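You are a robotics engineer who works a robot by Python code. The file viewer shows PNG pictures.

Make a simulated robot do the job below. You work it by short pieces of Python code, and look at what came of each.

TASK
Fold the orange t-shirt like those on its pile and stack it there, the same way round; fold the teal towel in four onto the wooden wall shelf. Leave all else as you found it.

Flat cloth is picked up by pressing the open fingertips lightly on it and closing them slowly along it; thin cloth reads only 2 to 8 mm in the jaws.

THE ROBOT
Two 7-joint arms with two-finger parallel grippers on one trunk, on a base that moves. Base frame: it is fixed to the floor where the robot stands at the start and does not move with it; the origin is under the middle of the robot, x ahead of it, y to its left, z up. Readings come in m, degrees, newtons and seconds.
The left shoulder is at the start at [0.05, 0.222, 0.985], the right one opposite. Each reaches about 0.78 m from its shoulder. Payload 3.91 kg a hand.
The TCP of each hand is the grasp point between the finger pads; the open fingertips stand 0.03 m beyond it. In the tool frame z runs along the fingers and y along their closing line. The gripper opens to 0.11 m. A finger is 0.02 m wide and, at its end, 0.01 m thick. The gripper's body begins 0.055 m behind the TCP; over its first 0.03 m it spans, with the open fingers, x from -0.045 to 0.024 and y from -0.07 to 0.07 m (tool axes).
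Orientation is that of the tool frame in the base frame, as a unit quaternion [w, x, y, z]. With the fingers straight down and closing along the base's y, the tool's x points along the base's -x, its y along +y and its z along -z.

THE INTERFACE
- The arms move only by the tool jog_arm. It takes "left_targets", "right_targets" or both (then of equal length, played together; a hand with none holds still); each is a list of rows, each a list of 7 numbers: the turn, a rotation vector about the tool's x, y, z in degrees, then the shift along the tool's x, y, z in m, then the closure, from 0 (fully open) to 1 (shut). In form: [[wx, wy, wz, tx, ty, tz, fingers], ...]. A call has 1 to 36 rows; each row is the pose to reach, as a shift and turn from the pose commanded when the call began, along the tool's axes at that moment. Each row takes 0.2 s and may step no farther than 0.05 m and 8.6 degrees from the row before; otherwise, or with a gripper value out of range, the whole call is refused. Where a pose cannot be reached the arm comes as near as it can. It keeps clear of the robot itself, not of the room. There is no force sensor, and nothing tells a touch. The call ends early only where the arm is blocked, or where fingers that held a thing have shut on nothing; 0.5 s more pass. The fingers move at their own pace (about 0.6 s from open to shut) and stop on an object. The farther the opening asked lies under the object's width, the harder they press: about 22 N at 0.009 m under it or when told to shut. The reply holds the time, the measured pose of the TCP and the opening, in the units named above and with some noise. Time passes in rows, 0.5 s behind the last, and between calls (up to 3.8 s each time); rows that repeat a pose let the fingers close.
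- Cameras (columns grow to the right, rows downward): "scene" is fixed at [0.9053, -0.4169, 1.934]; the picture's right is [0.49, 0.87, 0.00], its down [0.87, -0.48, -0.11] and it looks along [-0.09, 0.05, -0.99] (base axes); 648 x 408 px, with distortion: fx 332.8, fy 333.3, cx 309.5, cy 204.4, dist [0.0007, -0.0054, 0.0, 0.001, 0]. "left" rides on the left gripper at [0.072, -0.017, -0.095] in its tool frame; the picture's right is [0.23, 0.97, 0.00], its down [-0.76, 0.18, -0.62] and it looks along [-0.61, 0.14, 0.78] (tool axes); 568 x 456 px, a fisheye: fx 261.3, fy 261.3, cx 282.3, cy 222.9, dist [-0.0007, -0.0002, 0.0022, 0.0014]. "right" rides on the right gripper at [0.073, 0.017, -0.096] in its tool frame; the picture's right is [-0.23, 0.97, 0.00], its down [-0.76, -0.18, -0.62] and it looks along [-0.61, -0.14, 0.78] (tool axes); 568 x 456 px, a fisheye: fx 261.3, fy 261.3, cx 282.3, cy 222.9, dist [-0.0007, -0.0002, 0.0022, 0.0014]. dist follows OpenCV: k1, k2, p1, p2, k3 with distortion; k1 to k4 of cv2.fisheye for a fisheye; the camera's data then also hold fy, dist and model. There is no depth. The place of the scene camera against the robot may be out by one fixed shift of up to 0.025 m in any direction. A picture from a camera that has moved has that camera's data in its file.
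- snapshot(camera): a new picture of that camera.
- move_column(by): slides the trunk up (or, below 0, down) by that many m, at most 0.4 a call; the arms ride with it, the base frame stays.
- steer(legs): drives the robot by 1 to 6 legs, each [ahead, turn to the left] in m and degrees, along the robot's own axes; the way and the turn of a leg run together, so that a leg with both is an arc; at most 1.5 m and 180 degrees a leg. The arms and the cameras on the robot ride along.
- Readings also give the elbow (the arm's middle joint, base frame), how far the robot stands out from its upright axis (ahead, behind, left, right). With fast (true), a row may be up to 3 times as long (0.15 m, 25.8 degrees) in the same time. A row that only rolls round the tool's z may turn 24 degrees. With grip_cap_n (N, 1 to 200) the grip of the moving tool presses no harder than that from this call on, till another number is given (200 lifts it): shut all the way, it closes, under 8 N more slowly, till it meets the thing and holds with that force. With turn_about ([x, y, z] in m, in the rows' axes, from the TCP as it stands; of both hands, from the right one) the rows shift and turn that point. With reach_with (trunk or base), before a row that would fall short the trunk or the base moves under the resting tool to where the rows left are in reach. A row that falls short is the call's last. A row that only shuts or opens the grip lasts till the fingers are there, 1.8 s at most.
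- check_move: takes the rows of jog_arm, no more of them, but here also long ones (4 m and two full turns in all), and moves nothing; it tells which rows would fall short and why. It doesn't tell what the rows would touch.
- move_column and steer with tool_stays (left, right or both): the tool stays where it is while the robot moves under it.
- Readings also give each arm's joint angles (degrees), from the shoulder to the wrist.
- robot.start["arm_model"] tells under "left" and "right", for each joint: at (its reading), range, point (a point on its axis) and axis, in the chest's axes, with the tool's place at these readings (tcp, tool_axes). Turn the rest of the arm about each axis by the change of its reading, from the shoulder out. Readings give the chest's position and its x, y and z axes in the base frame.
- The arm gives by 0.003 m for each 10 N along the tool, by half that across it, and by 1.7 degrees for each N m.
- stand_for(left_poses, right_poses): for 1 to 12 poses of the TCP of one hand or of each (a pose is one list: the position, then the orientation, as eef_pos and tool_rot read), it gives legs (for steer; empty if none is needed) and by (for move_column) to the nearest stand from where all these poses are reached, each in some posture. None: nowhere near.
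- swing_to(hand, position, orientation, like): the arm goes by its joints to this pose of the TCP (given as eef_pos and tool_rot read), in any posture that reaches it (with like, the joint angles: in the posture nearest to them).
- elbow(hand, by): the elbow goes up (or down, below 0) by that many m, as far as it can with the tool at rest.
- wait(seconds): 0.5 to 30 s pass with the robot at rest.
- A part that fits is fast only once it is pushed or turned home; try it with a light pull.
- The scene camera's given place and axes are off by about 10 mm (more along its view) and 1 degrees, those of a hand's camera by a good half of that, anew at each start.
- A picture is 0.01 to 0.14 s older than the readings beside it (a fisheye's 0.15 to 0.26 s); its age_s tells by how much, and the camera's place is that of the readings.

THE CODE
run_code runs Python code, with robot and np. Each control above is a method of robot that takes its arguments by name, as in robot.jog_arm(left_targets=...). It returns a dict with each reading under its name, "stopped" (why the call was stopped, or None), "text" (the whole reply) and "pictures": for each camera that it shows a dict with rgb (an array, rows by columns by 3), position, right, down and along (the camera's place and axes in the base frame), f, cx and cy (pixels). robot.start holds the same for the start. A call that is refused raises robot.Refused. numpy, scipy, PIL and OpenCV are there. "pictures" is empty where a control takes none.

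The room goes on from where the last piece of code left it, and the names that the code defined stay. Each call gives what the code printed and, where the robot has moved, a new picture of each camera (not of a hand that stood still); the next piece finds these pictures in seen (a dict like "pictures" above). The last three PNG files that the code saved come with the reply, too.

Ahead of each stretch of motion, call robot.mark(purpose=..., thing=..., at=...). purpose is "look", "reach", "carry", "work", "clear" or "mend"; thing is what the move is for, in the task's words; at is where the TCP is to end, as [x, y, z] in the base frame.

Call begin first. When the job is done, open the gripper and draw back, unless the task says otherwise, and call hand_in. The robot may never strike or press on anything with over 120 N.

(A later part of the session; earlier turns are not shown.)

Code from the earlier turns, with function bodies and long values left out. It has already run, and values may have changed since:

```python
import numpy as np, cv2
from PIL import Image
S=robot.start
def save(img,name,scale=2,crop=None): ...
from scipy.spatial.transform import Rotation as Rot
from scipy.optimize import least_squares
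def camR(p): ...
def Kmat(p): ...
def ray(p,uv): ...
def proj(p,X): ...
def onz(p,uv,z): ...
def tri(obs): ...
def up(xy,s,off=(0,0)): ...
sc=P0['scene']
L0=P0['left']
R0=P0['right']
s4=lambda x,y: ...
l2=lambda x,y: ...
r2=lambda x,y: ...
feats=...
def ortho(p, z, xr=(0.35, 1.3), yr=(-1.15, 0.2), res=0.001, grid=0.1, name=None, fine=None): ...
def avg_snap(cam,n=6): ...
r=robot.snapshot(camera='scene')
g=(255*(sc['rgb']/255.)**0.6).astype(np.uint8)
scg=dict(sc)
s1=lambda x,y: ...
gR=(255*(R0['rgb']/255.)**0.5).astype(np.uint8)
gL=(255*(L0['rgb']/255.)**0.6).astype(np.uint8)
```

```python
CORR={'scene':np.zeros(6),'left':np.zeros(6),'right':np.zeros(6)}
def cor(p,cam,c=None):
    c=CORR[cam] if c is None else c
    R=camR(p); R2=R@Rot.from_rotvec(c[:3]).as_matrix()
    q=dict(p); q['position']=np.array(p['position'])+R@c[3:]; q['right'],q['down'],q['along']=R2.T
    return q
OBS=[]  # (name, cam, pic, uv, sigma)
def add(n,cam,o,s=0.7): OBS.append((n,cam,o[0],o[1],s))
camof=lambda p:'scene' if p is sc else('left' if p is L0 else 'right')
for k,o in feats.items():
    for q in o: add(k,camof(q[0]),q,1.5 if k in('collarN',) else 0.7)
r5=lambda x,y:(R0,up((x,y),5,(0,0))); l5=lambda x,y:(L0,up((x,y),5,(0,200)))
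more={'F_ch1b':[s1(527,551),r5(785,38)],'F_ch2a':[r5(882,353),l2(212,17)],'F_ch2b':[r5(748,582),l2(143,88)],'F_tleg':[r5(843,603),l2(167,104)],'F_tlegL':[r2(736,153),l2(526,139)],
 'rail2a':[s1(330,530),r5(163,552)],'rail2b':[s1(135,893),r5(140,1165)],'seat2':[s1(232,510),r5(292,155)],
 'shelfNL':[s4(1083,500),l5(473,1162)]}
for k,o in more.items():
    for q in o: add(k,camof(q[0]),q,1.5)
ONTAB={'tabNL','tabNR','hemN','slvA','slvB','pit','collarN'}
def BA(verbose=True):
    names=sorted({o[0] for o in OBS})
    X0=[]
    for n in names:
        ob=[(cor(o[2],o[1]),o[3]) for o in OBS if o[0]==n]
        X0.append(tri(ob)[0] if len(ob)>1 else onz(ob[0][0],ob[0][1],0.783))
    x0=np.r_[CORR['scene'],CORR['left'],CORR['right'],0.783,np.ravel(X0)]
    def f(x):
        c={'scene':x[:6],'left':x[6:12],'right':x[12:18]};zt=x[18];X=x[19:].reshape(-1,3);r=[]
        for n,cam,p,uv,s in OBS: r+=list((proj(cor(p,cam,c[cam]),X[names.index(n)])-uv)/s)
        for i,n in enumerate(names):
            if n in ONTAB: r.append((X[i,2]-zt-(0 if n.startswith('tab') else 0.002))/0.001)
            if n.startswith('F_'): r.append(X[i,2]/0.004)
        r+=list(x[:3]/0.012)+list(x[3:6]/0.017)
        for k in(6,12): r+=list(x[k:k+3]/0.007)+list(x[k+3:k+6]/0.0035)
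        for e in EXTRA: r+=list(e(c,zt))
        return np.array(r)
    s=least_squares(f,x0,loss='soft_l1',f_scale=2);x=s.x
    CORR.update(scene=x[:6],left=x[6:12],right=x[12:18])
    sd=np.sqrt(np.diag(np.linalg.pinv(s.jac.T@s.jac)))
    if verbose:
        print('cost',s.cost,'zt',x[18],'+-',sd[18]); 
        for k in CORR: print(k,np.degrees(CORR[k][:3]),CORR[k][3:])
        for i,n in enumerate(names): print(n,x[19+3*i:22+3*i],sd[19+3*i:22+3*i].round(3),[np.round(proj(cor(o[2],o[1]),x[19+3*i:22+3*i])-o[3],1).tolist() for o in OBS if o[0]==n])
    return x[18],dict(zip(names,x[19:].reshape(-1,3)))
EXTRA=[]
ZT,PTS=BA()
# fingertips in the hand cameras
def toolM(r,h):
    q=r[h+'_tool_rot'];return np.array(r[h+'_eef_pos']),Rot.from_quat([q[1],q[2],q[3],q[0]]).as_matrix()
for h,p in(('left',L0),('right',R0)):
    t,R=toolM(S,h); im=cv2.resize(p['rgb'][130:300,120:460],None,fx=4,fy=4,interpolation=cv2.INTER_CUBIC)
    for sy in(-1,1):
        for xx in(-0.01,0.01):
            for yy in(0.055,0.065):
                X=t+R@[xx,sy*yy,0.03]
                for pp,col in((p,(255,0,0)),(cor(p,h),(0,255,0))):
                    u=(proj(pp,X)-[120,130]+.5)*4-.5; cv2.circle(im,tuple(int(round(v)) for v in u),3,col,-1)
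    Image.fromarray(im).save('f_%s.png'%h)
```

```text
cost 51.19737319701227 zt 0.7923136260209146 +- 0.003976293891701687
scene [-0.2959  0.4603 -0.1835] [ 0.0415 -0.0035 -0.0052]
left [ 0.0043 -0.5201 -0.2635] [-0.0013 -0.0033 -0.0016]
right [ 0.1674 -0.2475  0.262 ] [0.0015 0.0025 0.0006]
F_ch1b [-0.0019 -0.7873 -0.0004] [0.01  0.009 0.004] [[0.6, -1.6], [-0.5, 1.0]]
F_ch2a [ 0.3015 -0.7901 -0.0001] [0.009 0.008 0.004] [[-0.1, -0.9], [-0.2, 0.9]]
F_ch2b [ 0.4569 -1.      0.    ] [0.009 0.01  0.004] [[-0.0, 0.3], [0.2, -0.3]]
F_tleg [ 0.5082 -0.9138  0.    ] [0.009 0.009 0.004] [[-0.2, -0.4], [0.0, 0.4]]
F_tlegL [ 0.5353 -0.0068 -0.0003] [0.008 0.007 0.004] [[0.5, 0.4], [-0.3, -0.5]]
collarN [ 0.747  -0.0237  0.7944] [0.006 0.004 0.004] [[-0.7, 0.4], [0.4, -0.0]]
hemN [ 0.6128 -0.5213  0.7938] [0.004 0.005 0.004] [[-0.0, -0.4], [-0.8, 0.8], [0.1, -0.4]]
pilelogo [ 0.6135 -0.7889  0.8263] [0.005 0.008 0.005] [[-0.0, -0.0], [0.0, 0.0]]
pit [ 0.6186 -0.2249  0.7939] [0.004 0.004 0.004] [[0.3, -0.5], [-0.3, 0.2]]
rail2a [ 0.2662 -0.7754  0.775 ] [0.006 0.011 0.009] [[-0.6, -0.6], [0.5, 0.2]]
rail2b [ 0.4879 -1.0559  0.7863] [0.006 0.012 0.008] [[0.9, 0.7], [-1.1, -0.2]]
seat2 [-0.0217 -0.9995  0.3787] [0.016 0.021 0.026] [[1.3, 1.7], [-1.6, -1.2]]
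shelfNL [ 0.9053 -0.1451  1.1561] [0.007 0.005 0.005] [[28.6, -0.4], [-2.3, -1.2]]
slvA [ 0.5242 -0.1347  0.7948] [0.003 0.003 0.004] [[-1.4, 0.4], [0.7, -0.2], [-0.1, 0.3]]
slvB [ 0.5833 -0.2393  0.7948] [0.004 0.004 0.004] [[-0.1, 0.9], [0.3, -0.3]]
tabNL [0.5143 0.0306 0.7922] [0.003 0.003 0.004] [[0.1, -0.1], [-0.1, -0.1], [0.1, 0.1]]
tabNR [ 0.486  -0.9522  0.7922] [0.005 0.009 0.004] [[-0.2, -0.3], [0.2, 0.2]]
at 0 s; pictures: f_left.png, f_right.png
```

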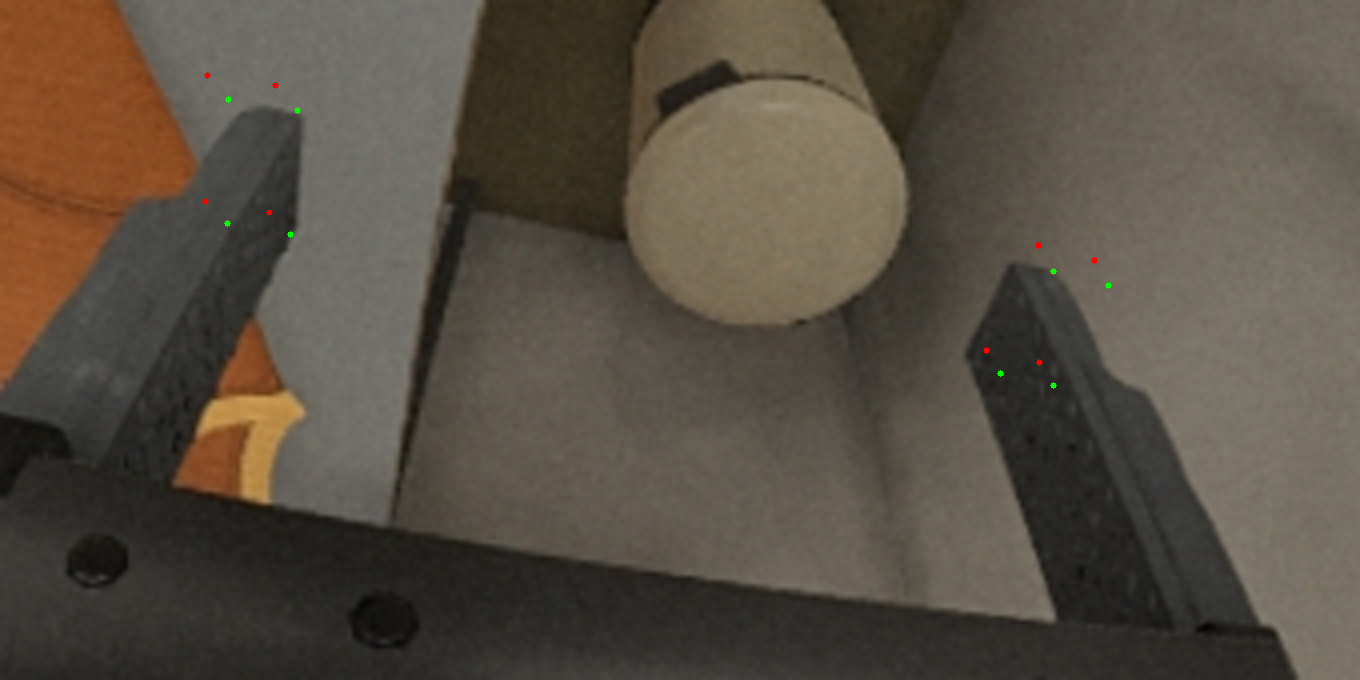

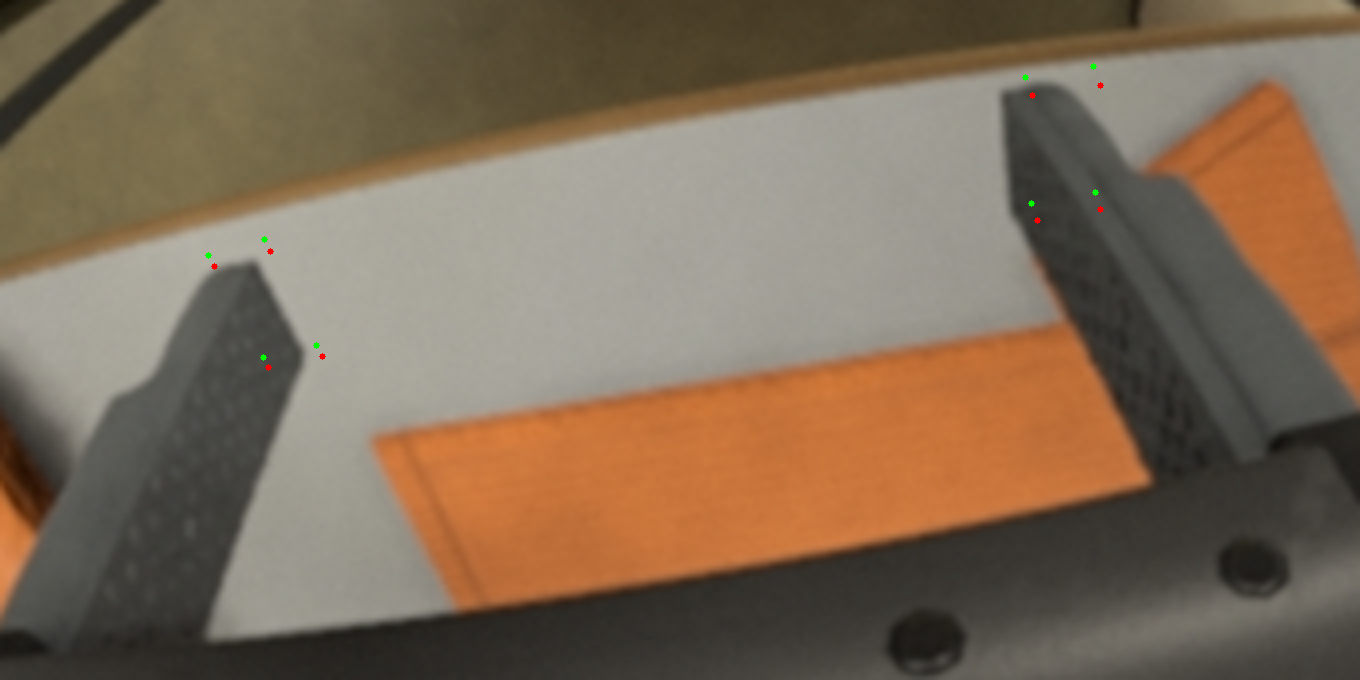

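```python
OBS[:]=[o for o in OBS if o[0]!='shelfNL']
for q in [s4(1281,871),l5(473,1162)]: add('shelfFL',camof(q[0]),q,1.5)
FT={'left':[((0.01,-0.055),(303,117)),((-0.01,-0.055),(297,238)),((0.01,0.055),(1012,263)),((-0.01,0.055),(966,355))],
    'right':[((0.01,-0.055),(255,260)),((-0.01,-0.055),(305,357)),((0.01,0.055),(1001,92)),((-0.01,0.055),(1011,211))]}
def fing(c,zt):
    r=[]
    for h,p in(('left',L0),('right',R0)):
        t,R=toolM(S,h)
        for (xx,yy),u in FT[h]:
            r+=list((proj(cor(p,h,c[h]),t+R@[xx,yy,0.03])-up(u,4,(120,130)))/1.2)
    return r
EXTRA[:]=[fing]
ZT,PTS=BA()
print(np.round(fing(CORR,ZT),1))
scc=cor(sc,'scene')
zs=PTS['shelfFL'][2]
for n,q in dict(NL=s4(1083,500),FL=s4(1281,871),NR=s4(285,910),FR=s4(474,1311)).items(): print('shelf',n,onz(scc,q[1],zs))
for n,q in dict(FL=s4(1379,689),FR=s4(343,1248)).items(): print('table',n,onz(scc,q[1],ZT))
ortho(scc,ZT,name='o_s.png');
```

```text
cost 20.011464316271258 zt 0.7971441407186851 +- 0.0019201348733647987
scene [0.1033 1.2645 0.2206] [ 0.0223 -0.0036  0.0064]
left [-0.1436 -0.1823 -0.0282] [ 0.0003 -0.0019 -0.0113]
right [ 0.2736 -0.0657  0.4712] [ 0.0034  0.001  -0.0019]
F_ch1b [-0.0047 -0.773  -0.0001] [0.009 0.007 0.004] [[-0.8, -0.5], [0.6, 0.5]]
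F_ch2a [ 0.2979 -0.7818 -0.    ] [0.007 0.007 0.004] [[-0.2, -0.9], [-0.1, 1.0]]
F_ch2b [ 0.4532 -0.9909  0.0001] [0.008 0.008 0.004] [[-0.1, 0.3], [0.2, -0.3]]
F_tleg [ 0.5045 -0.9051  0.0001] [0.008 0.008 0.004] [[-0.2, -0.3], [0.1, 0.4]]
F_tlegL [ 0.5324  0.0019 -0.0003] [0.007 0.006 0.004] [[0.5, 0.2], [-0.3, -0.4]]
collarN [ 0.7441 -0.022   0.7992] [0.004 0.003 0.002] [[0.4, 0.7], [0.1, -0.5]]
hemN [ 0.6068 -0.5151  0.7988] [0.003 0.003 0.002] [[0.1, -0.4], [-0.4, 0.5], [-0.0, -0.1]]
pilelogo [ 0.6063 -0.778   0.8299] [0.003 0.005 0.003] [[0.1, 0.0], [-0.1, -0.0]]
pit [ 0.6144 -0.2232  0.7988] [0.002 0.002 0.002] [[0.5, -0.3], [-0.4, 0.0]]
rail2a [ 0.2656 -0.761   0.7817] [0.004 0.009 0.008] [[-0.8, -0.8], [0.7, 0.3]]
rail2b [ 0.482  -1.0362  0.791 ] [0.004 0.01  0.006] [[0.9, 0.6], [-1.1, -0.2]]
seat2 [-0.0093 -0.9663  0.406 ] [0.013 0.017 0.022] [[1.1, 1.5], [-1.3, -1.0]]
shelfFL [ 1.1019 -0.225   1.1718] [0.006 0.004 0.005] [[-0.0, 0.0], [0.0, 0.0]]
slvA [ 0.5202 -0.1328  0.7997] [0.002 0.001 0.002] [[-1.3, 0.2], [0.8, -0.1], [-0.2, 0.2]]
slvB [ 0.5791 -0.2375  0.7997] [0.002 0.002 0.002] [[-0.1, 1.0], [0.3, -0.4]]
tabNL [0.5108 0.033  0.7967] [0.002 0.001 0.002] [[0.5, -0.4], [-0.4, 0.2], [0.3, -0.2]]
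tabNR [ 0.4803 -0.9355  0.797 ] [0.003 0.006 0.002] [[-0.2, -0.3], [0.2, 0.2]]
[-0.2 -0.2 -0.3 -1.2  0.5  0.1  0.   1.3 -0.2 -1.1  0.4  0.1  0.2 -0.1 -0.2  1. ]
shelf NL [ 0.8658 -0.2151  1.1718]
shelf FL [ 1.1019 -0.2249  1.1718]
shelf NR [ 0.8464 -0.7166  1.1718]
shelf FR [ 1.0841 -0.7243  1.1718]
table FL [1.1073 0.0122 0.7971]
table FR [ 1.0742 -0.9558  0.7971]
at 0 s; pictures: o_s.png
```

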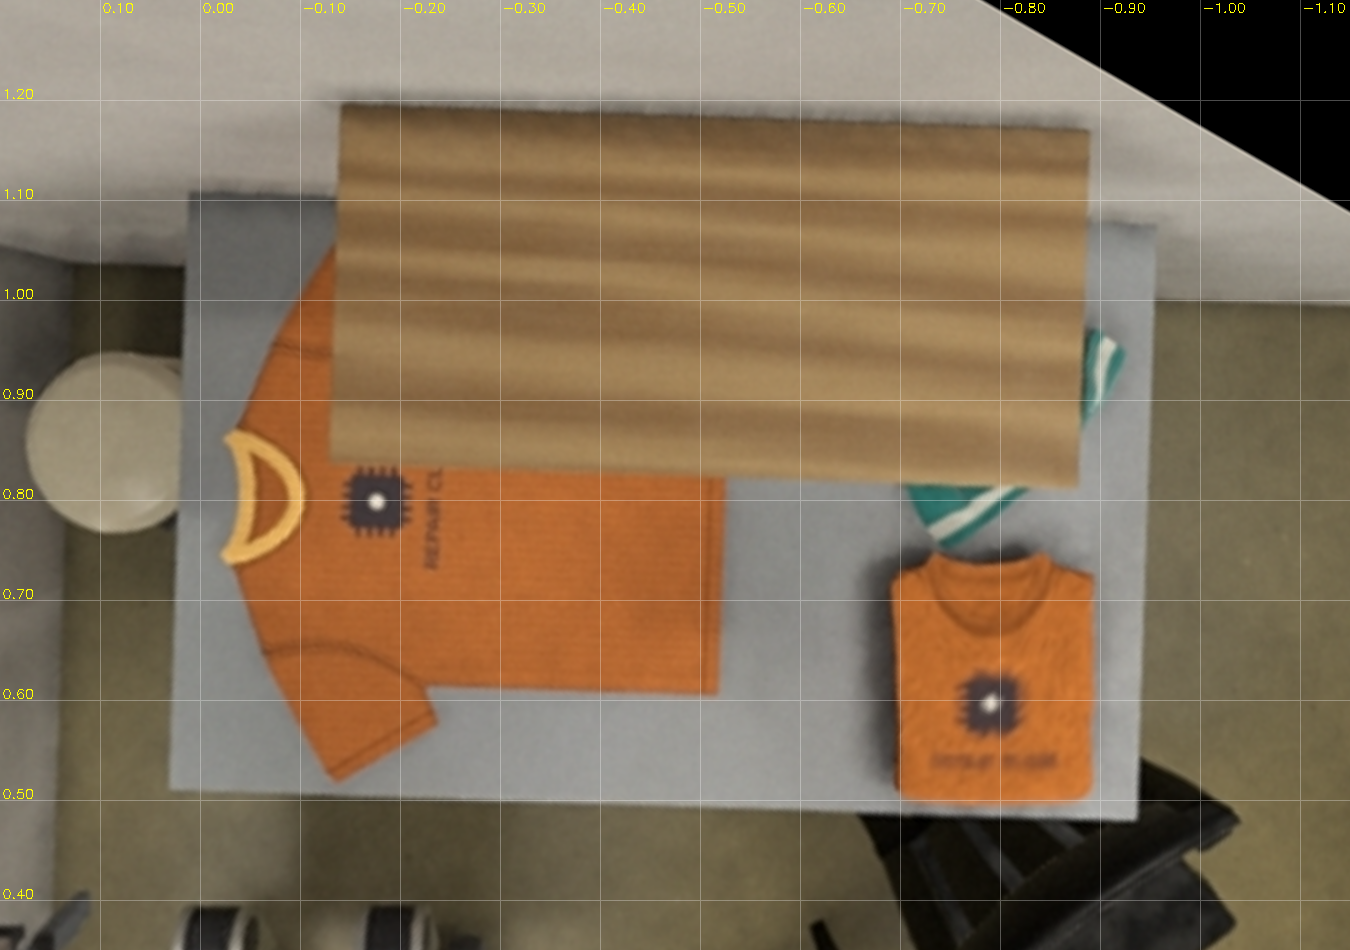

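```python
for n,q,z in [('ch1 rail a',s1(333,35),0.79),('ch1 rail b',s1(100,318),0.79),('ch1 foot a',s1(620,408),0),('ch1 seat corner',s1(497,245),0.42),('ch1 seat corner b',s1(390,440),0.42)]:
    print(n,onz(scc,q[1],z))
for z in (0.3,0.35,0.4,0.45):
    print(z,'knee R',onz(scc,s1(962,343)[1],z),onz(scc,s1(925,352)[1],z),'knee L',onz(scc,s1(1133,248)[1],z),onz(scc,s1(1163,215)[1],z))
for z in (0.08,0.12): print('wheel R',onz(scc,s1(845,280)[1],z),'L',onz(scc,s1(1040,150)[1],z))
AM=S['arm_model']
def fk(h,q,allpts=False):
    m=AM[h]; R=np.eye(3); t=np.zeros(3); pts=[];ax=[]
    for i in range(7):
        a=np.array(m['axis'][i]);a=a/np.linalg.norm(a);p=np.array(m['point'][i])
        pts.append(R@p+t);ax.append(R@a)
        Ri=Rot.from_rotvec(a*np.radians(q[i]-m['at'][i])).as_matrix()
        t=R@(p-Ri@p)+t; R=R@Ri
    P=R@np.array(m['tcp'])+t; T=R@np.array(m['tool_axes']).T
    return (P,T,np.array(pts),np.array(ax)) if allpts else (P,T)
def Rz(d): return Rot.from_euler('z',d,degrees=True).as_matrix()
def ik(h,P,T,base,cz,q0,w=0.0005):
    Rb=Rz(base[2]); Pl=Rb.T@(np.array(P)-[base[0],base[1],cz]); Tl=Rb.T@T
    rg=np.array(AM[h]['range']); q0=np.clip(q0,rg[:,0]+3.1,rg[:,1]-3.1)
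    def f(q):
        p,t=fk(h,q); return np.r_[(p-Pl),0.2*Rot.from_matrix(Tl.T@t).as_rotvec(),w*np.radians(q-q0)]
    s=least_squares(f,q0,bounds=(rg[:,0]+3,rg[:,1]-3),x_scale=50,max_nfev=60)
    r=f(s.x); return s.x,np.linalg.norm(r[:3]),np.degrees(np.linalg.norm(r[3:6])/0.2)
for h in('left','right'):
    P,T,pts,ax=fk(h,AM[h]['at'],True); print(h,P,np.linalg.norm(pts[3]-pts[1]),np.linalg.norm(pts[5]-pts[3]),np.linalg.norm(P-pts[5]))
RD=np.array([[-1,0,0],[0,1,0],[0,0,-1.]])
def quat(R):
    q=Rot.from_matrix(R).as_quat(); return [float(q[3]),float(q[0]),float(q[1]),float(q[2])]
def down(yaw,tilt=0,tdir=0):
    "fingers down, tool x pointing to azimuth yaw; then fingers tipped by tilt toward azimuth tdir"
    R=Rz(yaw-180)@RD
    ax=Rz(tdir)@np.array([0,-1.,0])
    return Rot.from_rotvec(ax*np.radians(tilt)).as_matrix()@R
print(down(-90),down(-90,30,0))
```

```text
ch1 rail a [-0.1432 -0.5517  0.79  ]
ch1 rail b [ 0.0009 -0.8492  0.79  ]
ch1 foot a [-0.1286 -0.5497  0.    ]
ch1 seat corner [-0.1512 -0.5506  0.42  ]
ch1 seat corner b [ 0.0031 -0.7669  0.42  ]
0.3 knee R [ 0.1677 -0.106   0.3   ] [ 0.1553 -0.1531  0.3   ] knee L [0.1622 0.1493 0.3   ] [0.1418 0.2058 0.3   ]
0.35 knee R [ 0.1905 -0.1149  0.35  ] [ 0.1786 -0.1605  0.35  ] knee L [0.1853 0.1325 0.35  ] [0.1655 0.1873 0.35  ]
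0.4 knee R [ 0.2134 -0.1238  0.4   ] [ 0.2018 -0.168   0.4   ] knee L [0.2083 0.1158 0.4   ] [0.1892 0.1689 0.4   ]
0.45 knee R [ 0.2363 -0.1326  0.45  ] [ 0.2251 -0.1754  0.45  ] knee L [0.2313 0.0991 0.45  ] [0.2128 0.1504 0.45  ]
wheel R [-0.0995 -0.1694  0.08  ] L [-0.1383  0.1782  0.08  ]
wheel R [-0.0776 -0.1742  0.12  ] L [-0.1156  0.1658  0.12  ]
left [0.4977 0.0826 0.0576] 0.29825911553546863 0.28869073417759705 0.19000002631578766
right [ 0.4214 -0.3533  0.043 ] 0.2982651169681094 0.2887110839576479 0.19000005263157166
[[ 0. -1.  0.]
 [-1. -0.  0.]
 [ 0.  0. -1.]] [[ 0.    -0.866  0.5  ]
 [-1.    -0.     0.   ]
 [ 0.    -0.5   -0.866]]
at 0 s; pictures: none, as the robot has not moved
```

```python
KEY=[('A',(0.705,-0.065,0.827),down(-92),(0.694,-0.5,0.827),down(88)),
('B',(0.70,-0.065,1.04),down(-92,10),(0.69,-0.5,1.04),down(88,10)),
('C',(0.50,-0.06,0.83),down(-92,40),(0.49,-0.495,0.83),down(88,40)),
('D',(0.715,-0.065,0.827),down(-92),(0.704,-0.5,0.827),down(88)),
('E',(0.57,-0.065,1.0),down(-92),(0.56,-0.5,1.0),down(88)),
('F',(0.73,-0.065,0.83),down(-92,15,180),(0.72,-0.5,0.83),down(88,15,180)),
('G',(0.535,-0.275,0.83),down(-2),(0.69,-0.28,0.83),down(-2)),
('H',(0.535,-0.275,1.12),down(-2),(0.69,-0.28,1.12),down(-2)),
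('I',(0.735,-0.71,1.11),down(-92,30),(0.73,-0.865,1.11),down(-92,30)),
('J',(0.49,-0.705,0.87),down(-92,50),(0.485,-0.86,0.87),down(-92,50))]
def evalstand(base,cz,KEY,verbose=False,q=None):
    q=q or {'left':np.array(AM['left']['at']),'right':np.array(AM['right']['at'])}
    q['left'][6]=-49;q['right'][6]=-66
    out=[]
    for n,pl,Rl,pr,Rr in KEY:
        for h,P,T in(('left',pl,Rl),('right',pr,Rr)):
            if P is None: continue
            q[h],e,a=ik(h,P,T,base,cz,q[h])
            if verbose:
                pts=fk(h,q[h],True)[2]; el=Rz(base[2])@pts[3]+[base[0],base[1],cz]
                print(n,h,q[h].round(0),round(e,3),round(a,1),'elbow',el.round(2))
            if e>0.002 or a>1: out.append((n,h[0],round(float(e),3),round(float(a))))
    return out
import time;t0=time.time()
for base in[(0.25,-0.42,-10),(0.27,-0.42,-15),(0.27,-0.45,-20),(0.3,-0.42,-20),(0.3,-0.45,-10)]:
    for cz in(1.1,1.18):
        print(base,cz,evalstand(base,cz,KEY))
print(time.time()-t0)
evalstand((0.27,-0.44,-15),1.14,KEY,True)
```

```text
(0.25, -0.42, -10) 1.1 [('C', 'l', 0.021, 5), ('C', 'r', 0.006, 1), ('G', 'l', 0.006, 2), ('G', 'r', 0.022, 6), ('H', 'r', 0.031, 8), ('I', 'l', 0.034, 9), ('J', 'l', 0.058, 16)]
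(0.25, -0.42, -10) 1.18 [('C', 'l', 0.014, 3), ('G', 'r', 0.027, 7), ('H', 'r', 0.024, 7), ('I', 'l', 0.028, 8), ('J', 'l', 0.055, 15)]
(0.27, -0.42, -15) 1.1 [('C', 'l', 0.023, 7), ('C', 'r', 0.006, 1), ('G', 'l', 0.026, 7), ('G', 'r', 0.033, 9), ('H', 'r', 0.039, 11), ('I', 'l', 0.017, 5), ('J', 'l', 0.053, 15)]
(0.27, -0.42, -15) 1.18 [('C', 'l', 0.011, 6), ('G', 'r', 0.036, 9), ('H', 'l', 0.013, 3), ('H', 'r', 0.034, 9), ('I', 'l', 0.011, 3), ('J', 'l', 0.051, 14)]
(0.27, -0.45, -20) 1.1 [('G', 'l', 0.039, 10), ('G', 'r', 0.063, 16), ('H', 'r', 0.066, 18), ('J', 'l', 0.033, 11)]
(0.27, -0.45, -20) 1.18 [('C', 'l', 0.014, 8), ('F', 'r', 0.005, 1), ('G', 'l', 0.013, 3), ('G', 'r', 0.066, 17), ('H', 'l', 0.027, 5), ('H', 'r', 0.064, 17), ('J', 'l', 0.025, 8), ('J', 'r', 0.01, 4)]
(0.3, -0.42, -20) 1.1 [('C', 'l', 0.01, 3), ('C', 'r', 0.01, 2), ('G', 'l', 0.049, 13), ('G', 'r', 0.042, 11), ('H', 'r', 0.044, 12), ('J', 'l', 0.049, 17)]
(0.3, -0.42, -20) 1.18 [('C', 'l', 0.027, 7), ('E', 'l', 0.007, 2), ('G', 'l', 0.023, 4), ('G', 'r', 0.043, 11), ('H', 'l', 0.04, 7), ('H', 'r', 0.042, 11), ('J', 'l', 0.05, 13)]
(0.3, -0.45, -10) 1.1 [('C', 'l', 0.014, 5), ('C', 'r', 0.003, 1), ('G', 'l', 0.034, 9), ('G', 'r', 0.027, 7), ('H', 'r', 0.033, 9), ('I', 'l', 0.014, 4), ('J', 'l', 0.058, 17), ('J', 'r', 0.011, 3)]
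(0.3, -0.45, -10) 1.18 [('C', 'l', 0.006, 4), ('G', 'l', 0.009, 2), ('G', 'r', 0.03, 8), ('H', 'l', 0.023, 5), ('H', 'r', 0.028, 8), ('I', 'l', 0.01, 3), ('J', 'l', 0.056, 16)]
7.077440500259399
A left [ 113.   92. -136.  104.  -97.   68.  -63.] 0.0 0.0 elbow [0.46 0.05 1.13]
A right [  98.   -5. -125.   78.  -72.   57.  -28.] 0.0 0.0 elbow [ 0.56 -0.7   1.17]
B left [ 130.  100. -107.  115.  -92.  105.  -63.] 0.0 0.0 elbow [0.43 0.05 1.11]
B right [ 123.    4. -111.   91.  -66.   69.  -24.] 0.0 0.0 elbow [ 0.51 -0.74  1.3 ]
C left [  74.  144. -134.  137. -161.   13.  -43.] 0.01 5.3 elbow [0.2  0.   1.19]
C right [  85.  -11. -132.  135. -150.   99.   55.] 0.0 0.0 elbow [ 0.56 -0.68  1.1 ]
D left [  92.   89. -116.  102.  -95.   67.  -64.] 0.0 0.0 elbow [0.47 0.04 1.13]
D right [  76.    2.  -95.   75. -102.   81.  -29.] 0.0 0.0 elbow [ 0.54 -0.73  1.07]
E left [ 97. 121. -82. 134. -83. 102. -63.] 0.0 0.0 elbow [0.31 0.05 1.13]
E right [ 93.  12. -83. 115. -84.  96.   1.] 0.0 0.0 elbow [ 0.53 -0.79  1.16]
F left [ 75.  78. -97.  86. -86.  83. -71.] 0.0 0.0 elbow [0.52 0.02 1.12]
F right [ 76.  -8. -94.  49. -89.  91. -45.] 0.0 0.0 elbow [ 0.55 -0.68  1.07]
G left [  36.   69.  -69.  141. -120.   87.   83.] 0.019 4.4 elbow [0.52 0.   1.04]
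G right [  68.  -20.  -90.   64. -113.   76.   71.] 0.044 11.5 elbow [ 0.54 -0.62  1.04]
H left [107.  66. -58. 140. -47. 112.  98.] 0.0 0.0 elbow [ 0.57 -0.01  1.19]
H right [118. -20. -90.  61. -63.  82.  69.] 0.045 12.3 elbow [ 0.52 -0.61  1.27]
I left [ 110.  -20.  -90.   48. -102.   92.  -10.] 0.004 1.0 elbow [ 0.59 -0.42  1.23]
I right [ 118.   55. -104.   90.  -84.   71.  111.] 0.0 0.0 elbow [ 0.36 -0.94  1.22]
J left [  58.  -20. -100.   95. -161.  112.   25.] 0.042 11.7 elbow [ 0.57 -0.41  0.99]
J right [ 113.  125. -143.  136. -133.   29.  105.] 0.0 0.0 elbow [ 0.06 -0.87  1.06]
at 0 s; pictures: none, as the robot has not moved
```

```python
_A={h:(np.array(AM[h]['axis'])/np.linalg.norm(AM[h]['axis'],axis=1)[:,None],np.array(AM[h]['point']),np.array(AM[h]['at']),np.array(AM[h]['tcp']),np.array(AM[h]['tool_axes']).T,np.array(AM[h]['range'])) for h in AM}
def rod(a,t):
    K=np.array([[0,-a[2],a[1]],[a[2],0,-a[0]],[-a[1],a[0],0]]);return np.eye(3)+np.sin(t)*K+(1-np.cos(t))*K@K
def fk(h,q,allpts=False):
    A,Pt,at,tcp,TA,rg=_A[h];R=np.eye(3);t=np.zeros(3);pts=np.zeros((7,3));ax=np.zeros((7,3))
    for i in range(7):
        pts[i]=R@Pt[i]+t;ax[i]=R@A[i];Ri=rod(A[i],np.radians(q[i]-at[i]));t=R@(Pt[i]-Ri@Pt[i])+t;R=R@Ri
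    return (R@tcp+t,R@TA,pts,ax) if allpts else (R@tcp+t,R@TA)
def ik1(h,Pl,Tl,q0,it=60,m=4):
    rg=_A[h][5];lo=rg[:,0]+m;hi=rg[:,1]-m;q=np.clip(np.array(q0,float),lo,hi)
    for k in range(it):
        p,T,pts,ax=fk(h,q,True)
        e=np.r_[Pl-p,0.2*cv2.Rodrigues(Tl@T.T)[0].ravel()]
        if np.linalg.norm(e)<3e-4: break
        J=np.vstack([np.cross(ax,p-pts).T,0.2*ax.T]);free=np.ones(7,bool)
        for _ in range(3):
            Jf=J*free;dq=np.degrees(Jf.T@np.linalg.solve(Jf@Jf.T+3e-4*np.eye(6),e))
            bad=((q<=lo+1e-6)&(dq<0))|((q>=hi-1e-6)&(dq>0))
            if not bad.any():break
            free&=~bad
        dq*=min(1,20/max(abs(dq).max(),1e-9));q=np.clip(q+dq,lo,hi)
        if abs(dq).max()<0.02:break
    return q,np.linalg.norm(e[:3]),np.degrees(np.linalg.norm(e[3:])/0.2)
def ik(h,P,T,base,cz,q0):
    Rb=Rz(base[2]); Pl=Rb.T@(np.array(P)-[base[0],base[1],cz]); Tl=Rb.T@T
    best=ik1(h,Pl,Tl,q0)
    if best[1]>0.001 or best[2]>0.5:
        for s in([120,40,-120,85,-60,90,q0[6]],[60,30,-60,100,-90,80,q0[6]],[140,20,-130,90,-30,70,q0[6]]):
            b=ik1(h,Pl,Tl,s)
            if b[1]+b[2]*0.0035<best[1]+best[2]*0.0035-1e-4:best=b
            if best[1]<0.001 and best[2]<0.5:break
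    return best
t0=time.time()
for base in[(0.2,-0.3,0),(0.2,-0.35,5),(0.2,-0.4,10),(0.24,-0.3,0),(0.24,-0.36,8),(0.16,-0.33,5)]:
    for cz in(1.1,1.2):
        print(base,cz,evalstand(base,cz,KEY[:8]))
for base in[(0.2,-0.35,-45),(0.2,-0.4,-45),(0.25,-0.4,-45),(0.2,-0.45,-35),(0.25,-0.45,-35),(0.25,-0.45,-45),(0.3,-0.4,-45),(0.15,-0.5,-30)]:
    for cz in(1.1,1.2):
        print(base,cz,evalstand(base,cz,KEY[8:]))
print(time.time()-t0)
```

```text
(0.2, -0.3, 0) 1.1 [('C', 'l', 0.055, 5), ('C', 'r', 0.059, 6)]
(0.2, -0.3, 0) 1.2 [('C', 'l', 0.008, 5), ('C', 'r', 0.02, 11)]
(0.2, -0.35, 5) 1.1 [('C', 'l', 0.03, 4), ('C', 'r', 0.049, 9)]
(0.2, -0.35, 5) 1.2 [('C', 'l', 0.003, 2), ('C', 'r', 0.014, 7)]
(0.2, -0.4, 10) 1.1 [('C', 'r', 0.034, 7)]
(0.2, -0.4, 10) 1.2 [('C', 'r', 0.005, 3), ('F', 'l', 0.012, 3)]
(0.24, -0.3, 0) 1.1 [('C', 'l', 0.074, 10), ('C', 'r', 0.07, 13)]
(0.24, -0.3, 0) 1.2 [('C', 'l', 0.004, 3), ('C', 'r', 0.026, 13)]
(0.24, -0.36, 8) 1.1 [('C', 'l', 0.04, 7), ('C', 'r', 0.054, 12)]
(0.24, -0.36, 8) 1.2 [('C', 'r', 0.016, 7)]
(0.16, -0.33, 5) 1.1 [('C', 'l', 0.008, 1), ('C', 'r', 0.039, 5), ('F', 'l', 0.005, 1)]
(0.16, -0.33, 5) 1.2 [('C', 'l', 0.007, 5), ('C', 'r', 0.014, 8), ('F', 'l', 0.084, 12)]
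(0.2, -0.35, -45) 1.1 [('I', 'r', 0.052, 9)]
(0.2, -0.35, -45) 1.2 [('I', 'r', 0.047, 5)]
(0.2, -0.4, -45) 1.1 [('I', 'r', 0.037, 8)]
(0.2, -0.4, -45) 1.2 [('I', 'r', 0.024, 5)]
(0.25, -0.4, -45) 1.1 [('I', 'r', 0.008, 2)]
(0.25, -0.4, -45) 1.2 []
(0.2, -0.45, -35) 1.1 []
(0.2, -0.45, -35) 1.2 []
(0.25, -0.45, -35) 1.1 [('J', 'l', 0.006, 2)]
(0.25, -0.45, -35) 1.2 [('J', 'l', 0.003, 1)]
(0.25, -0.45, -45) 1.1 []
(0.25, -0.45, -45) 1.2 []
(0.3, -0.4, -45) 1.1 [('J', 'l', 0.015, 5)]
(0.3, -0.4, -45) 1.2 [('J', 'l', 0.012, 5)]
(0.15, -0.5, -30) 1.1 [('I', 'r', 0.006, 2)]
(0.15, -0.5, -30) 1.2 []
1.236586093902588
at 0 s; pictures: none, as the robot has not moved
```

```python
def show(r):
    for k in('stopped','clock','left_eef_pos','left_tool_rot','left_grip_width','left_joint angles','left_elbow','right_eef_pos','right_tool_rot','right_grip_width','right_joint angles','right_elbow','robot x, y, heading','stands out','chest position','trunk travel left (down, up)'):
        if k in r: print(k,r[k])
robot.mark(purpose='reach',thing='orange t-shirt',at=[0.70,-0.07,0.83])
r=robot.move_column(by=0.18); show(r)
r=robot.steer(legs=[[0,-70],[0.256,0],[0.147,70]]); show(r); print(r['text'])
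LAST=r
```

```text
stopped None
clock 2.8
left_eef_pos [0.4976, 0.0825, 1.2215]
left_tool_rot [0.0, 0.0, 1.0, 0.0]
left_grip_width 0.1101
left_joint angles [132.6, 10.1, -118.3, 58.5, -45.3, 98.1, -139.1]
left_elbow [0.274, 0.257, 1.357]
right_eef_pos [0.4213, -0.3534, 1.2067]
right_tool_rot [0.0, 0.0, 1.0, 0.0]
right_grip_width 0.1101
right_joint angles [148.5, 53.1, -129.6, 85.4, -59.4, 103.4, -155.9]
right_elbow [0.161, -0.451, 1.32]
robot x, y, heading [0.0006, -0.0011, -0.1]
stands out [0.55, 0.29, 0.33, 0.52]
chest position [0.0, -0.0, 1.1639]
trunk travel left (down, up) [-0.407, 0.076]
stopped None
clock 10.8
left_eef_pos [0.6973, -0.2329, 1.2217]
left_tool_rot [0.0, -0.003, 1.0, 0.0]
left_grip_width 0.1101
left_joint angles [132.5, 10.1, -118.1, 58.4, -45.5, 98.2, -139.1]
left_elbow [0.473, -0.06, 1.357]
right_eef_pos [0.6232, -0.669, 1.2074]
right_tool_rot [0.0, -0.003, 1.0, -0.001]
right_grip_width 0.1101
right_joint angles [148.4, 53.2, -129.4, 85.4, -59.6, 103.6, -155.9]
right_elbow [0.364, -0.768, 1.32]
robot x, y, heading [0.1991, -0.3183, 0.1]
stands out [0.55, 0.29, 0.33, 0.52]
chest position [0.2001, -0.318, 1.1639]
trunk travel left (down, up) [-0.406, 0.077]
clock: 10.8
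left_eef_pos: [0.6973, -0.2329, 1.2217]
left_tool_rot: [0.0, -0.003, 1.0, 0.0]
left_grip_width: 0.1101
left_joint angles: [132.5, 10.1, -118.1, 58.4, -45.5, 98.2, -139.1]
left_elbow: [0.473, -0.06, 1.357]
right_eef_pos: [0.6232, -0.669, 1.2074]
right_tool_rot: [0.0, -0.003, 1.0, -0.001]
right_grip_width: 0.1101
right_joint angles: [148.4, 53.2, -129.4, 85.4, -59.6, 103.6, -155.9]
right_elbow: [0.364, -0.768, 1.32]
trunk travel left (down, up): [-0.406, 0.077]
robot x, y, heading: [0.1991, -0.3183, 0.1]
stands out: [0.55, 0.29, 0.33, 0.52]
chest position: [0.2001, -0.318, 1.1639]
chest axes: [[1.0, 0.0061, 0.0002], [-0.0061, 1.0, 0.0], [-0.0002, 0.0, 1.0]]
at 11 s; pictures: scene, right, left
```

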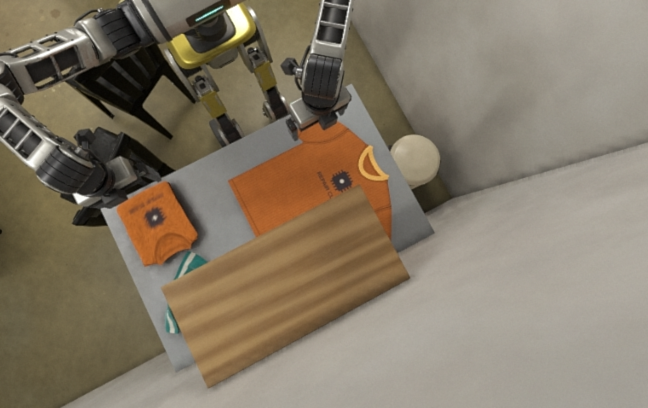

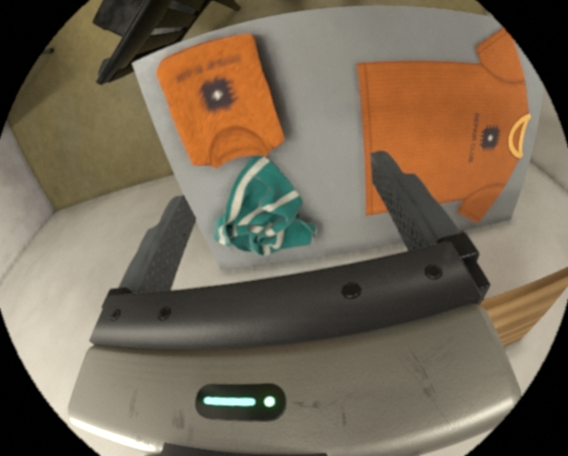

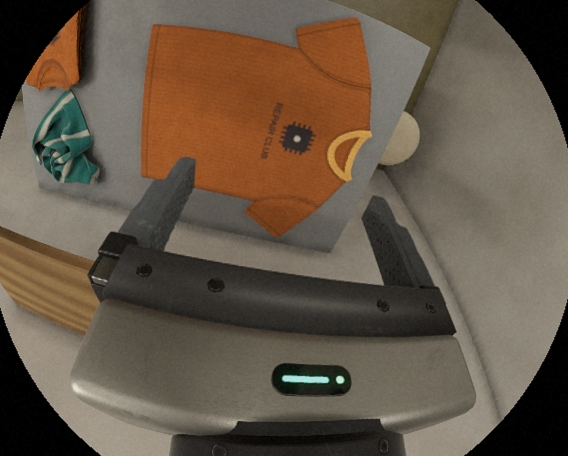

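```python
L1=avg_snap('left');R1=avg_snap('right');S1=avg_snap('scene')
save(L1['rgb'],'l1.png',3,(0,0,460,340))
save(R1['rgb'],'r1.png',3,(100,0,568,350))
ortho(cor(R1,'right'),ZT,xr=(0.45,1.15),yr=(-1.0,0.08),res=0.0007,name='o_r.png');
```

```text
at 11 s; pictures: l1.png, r1.png, o_r.png
```

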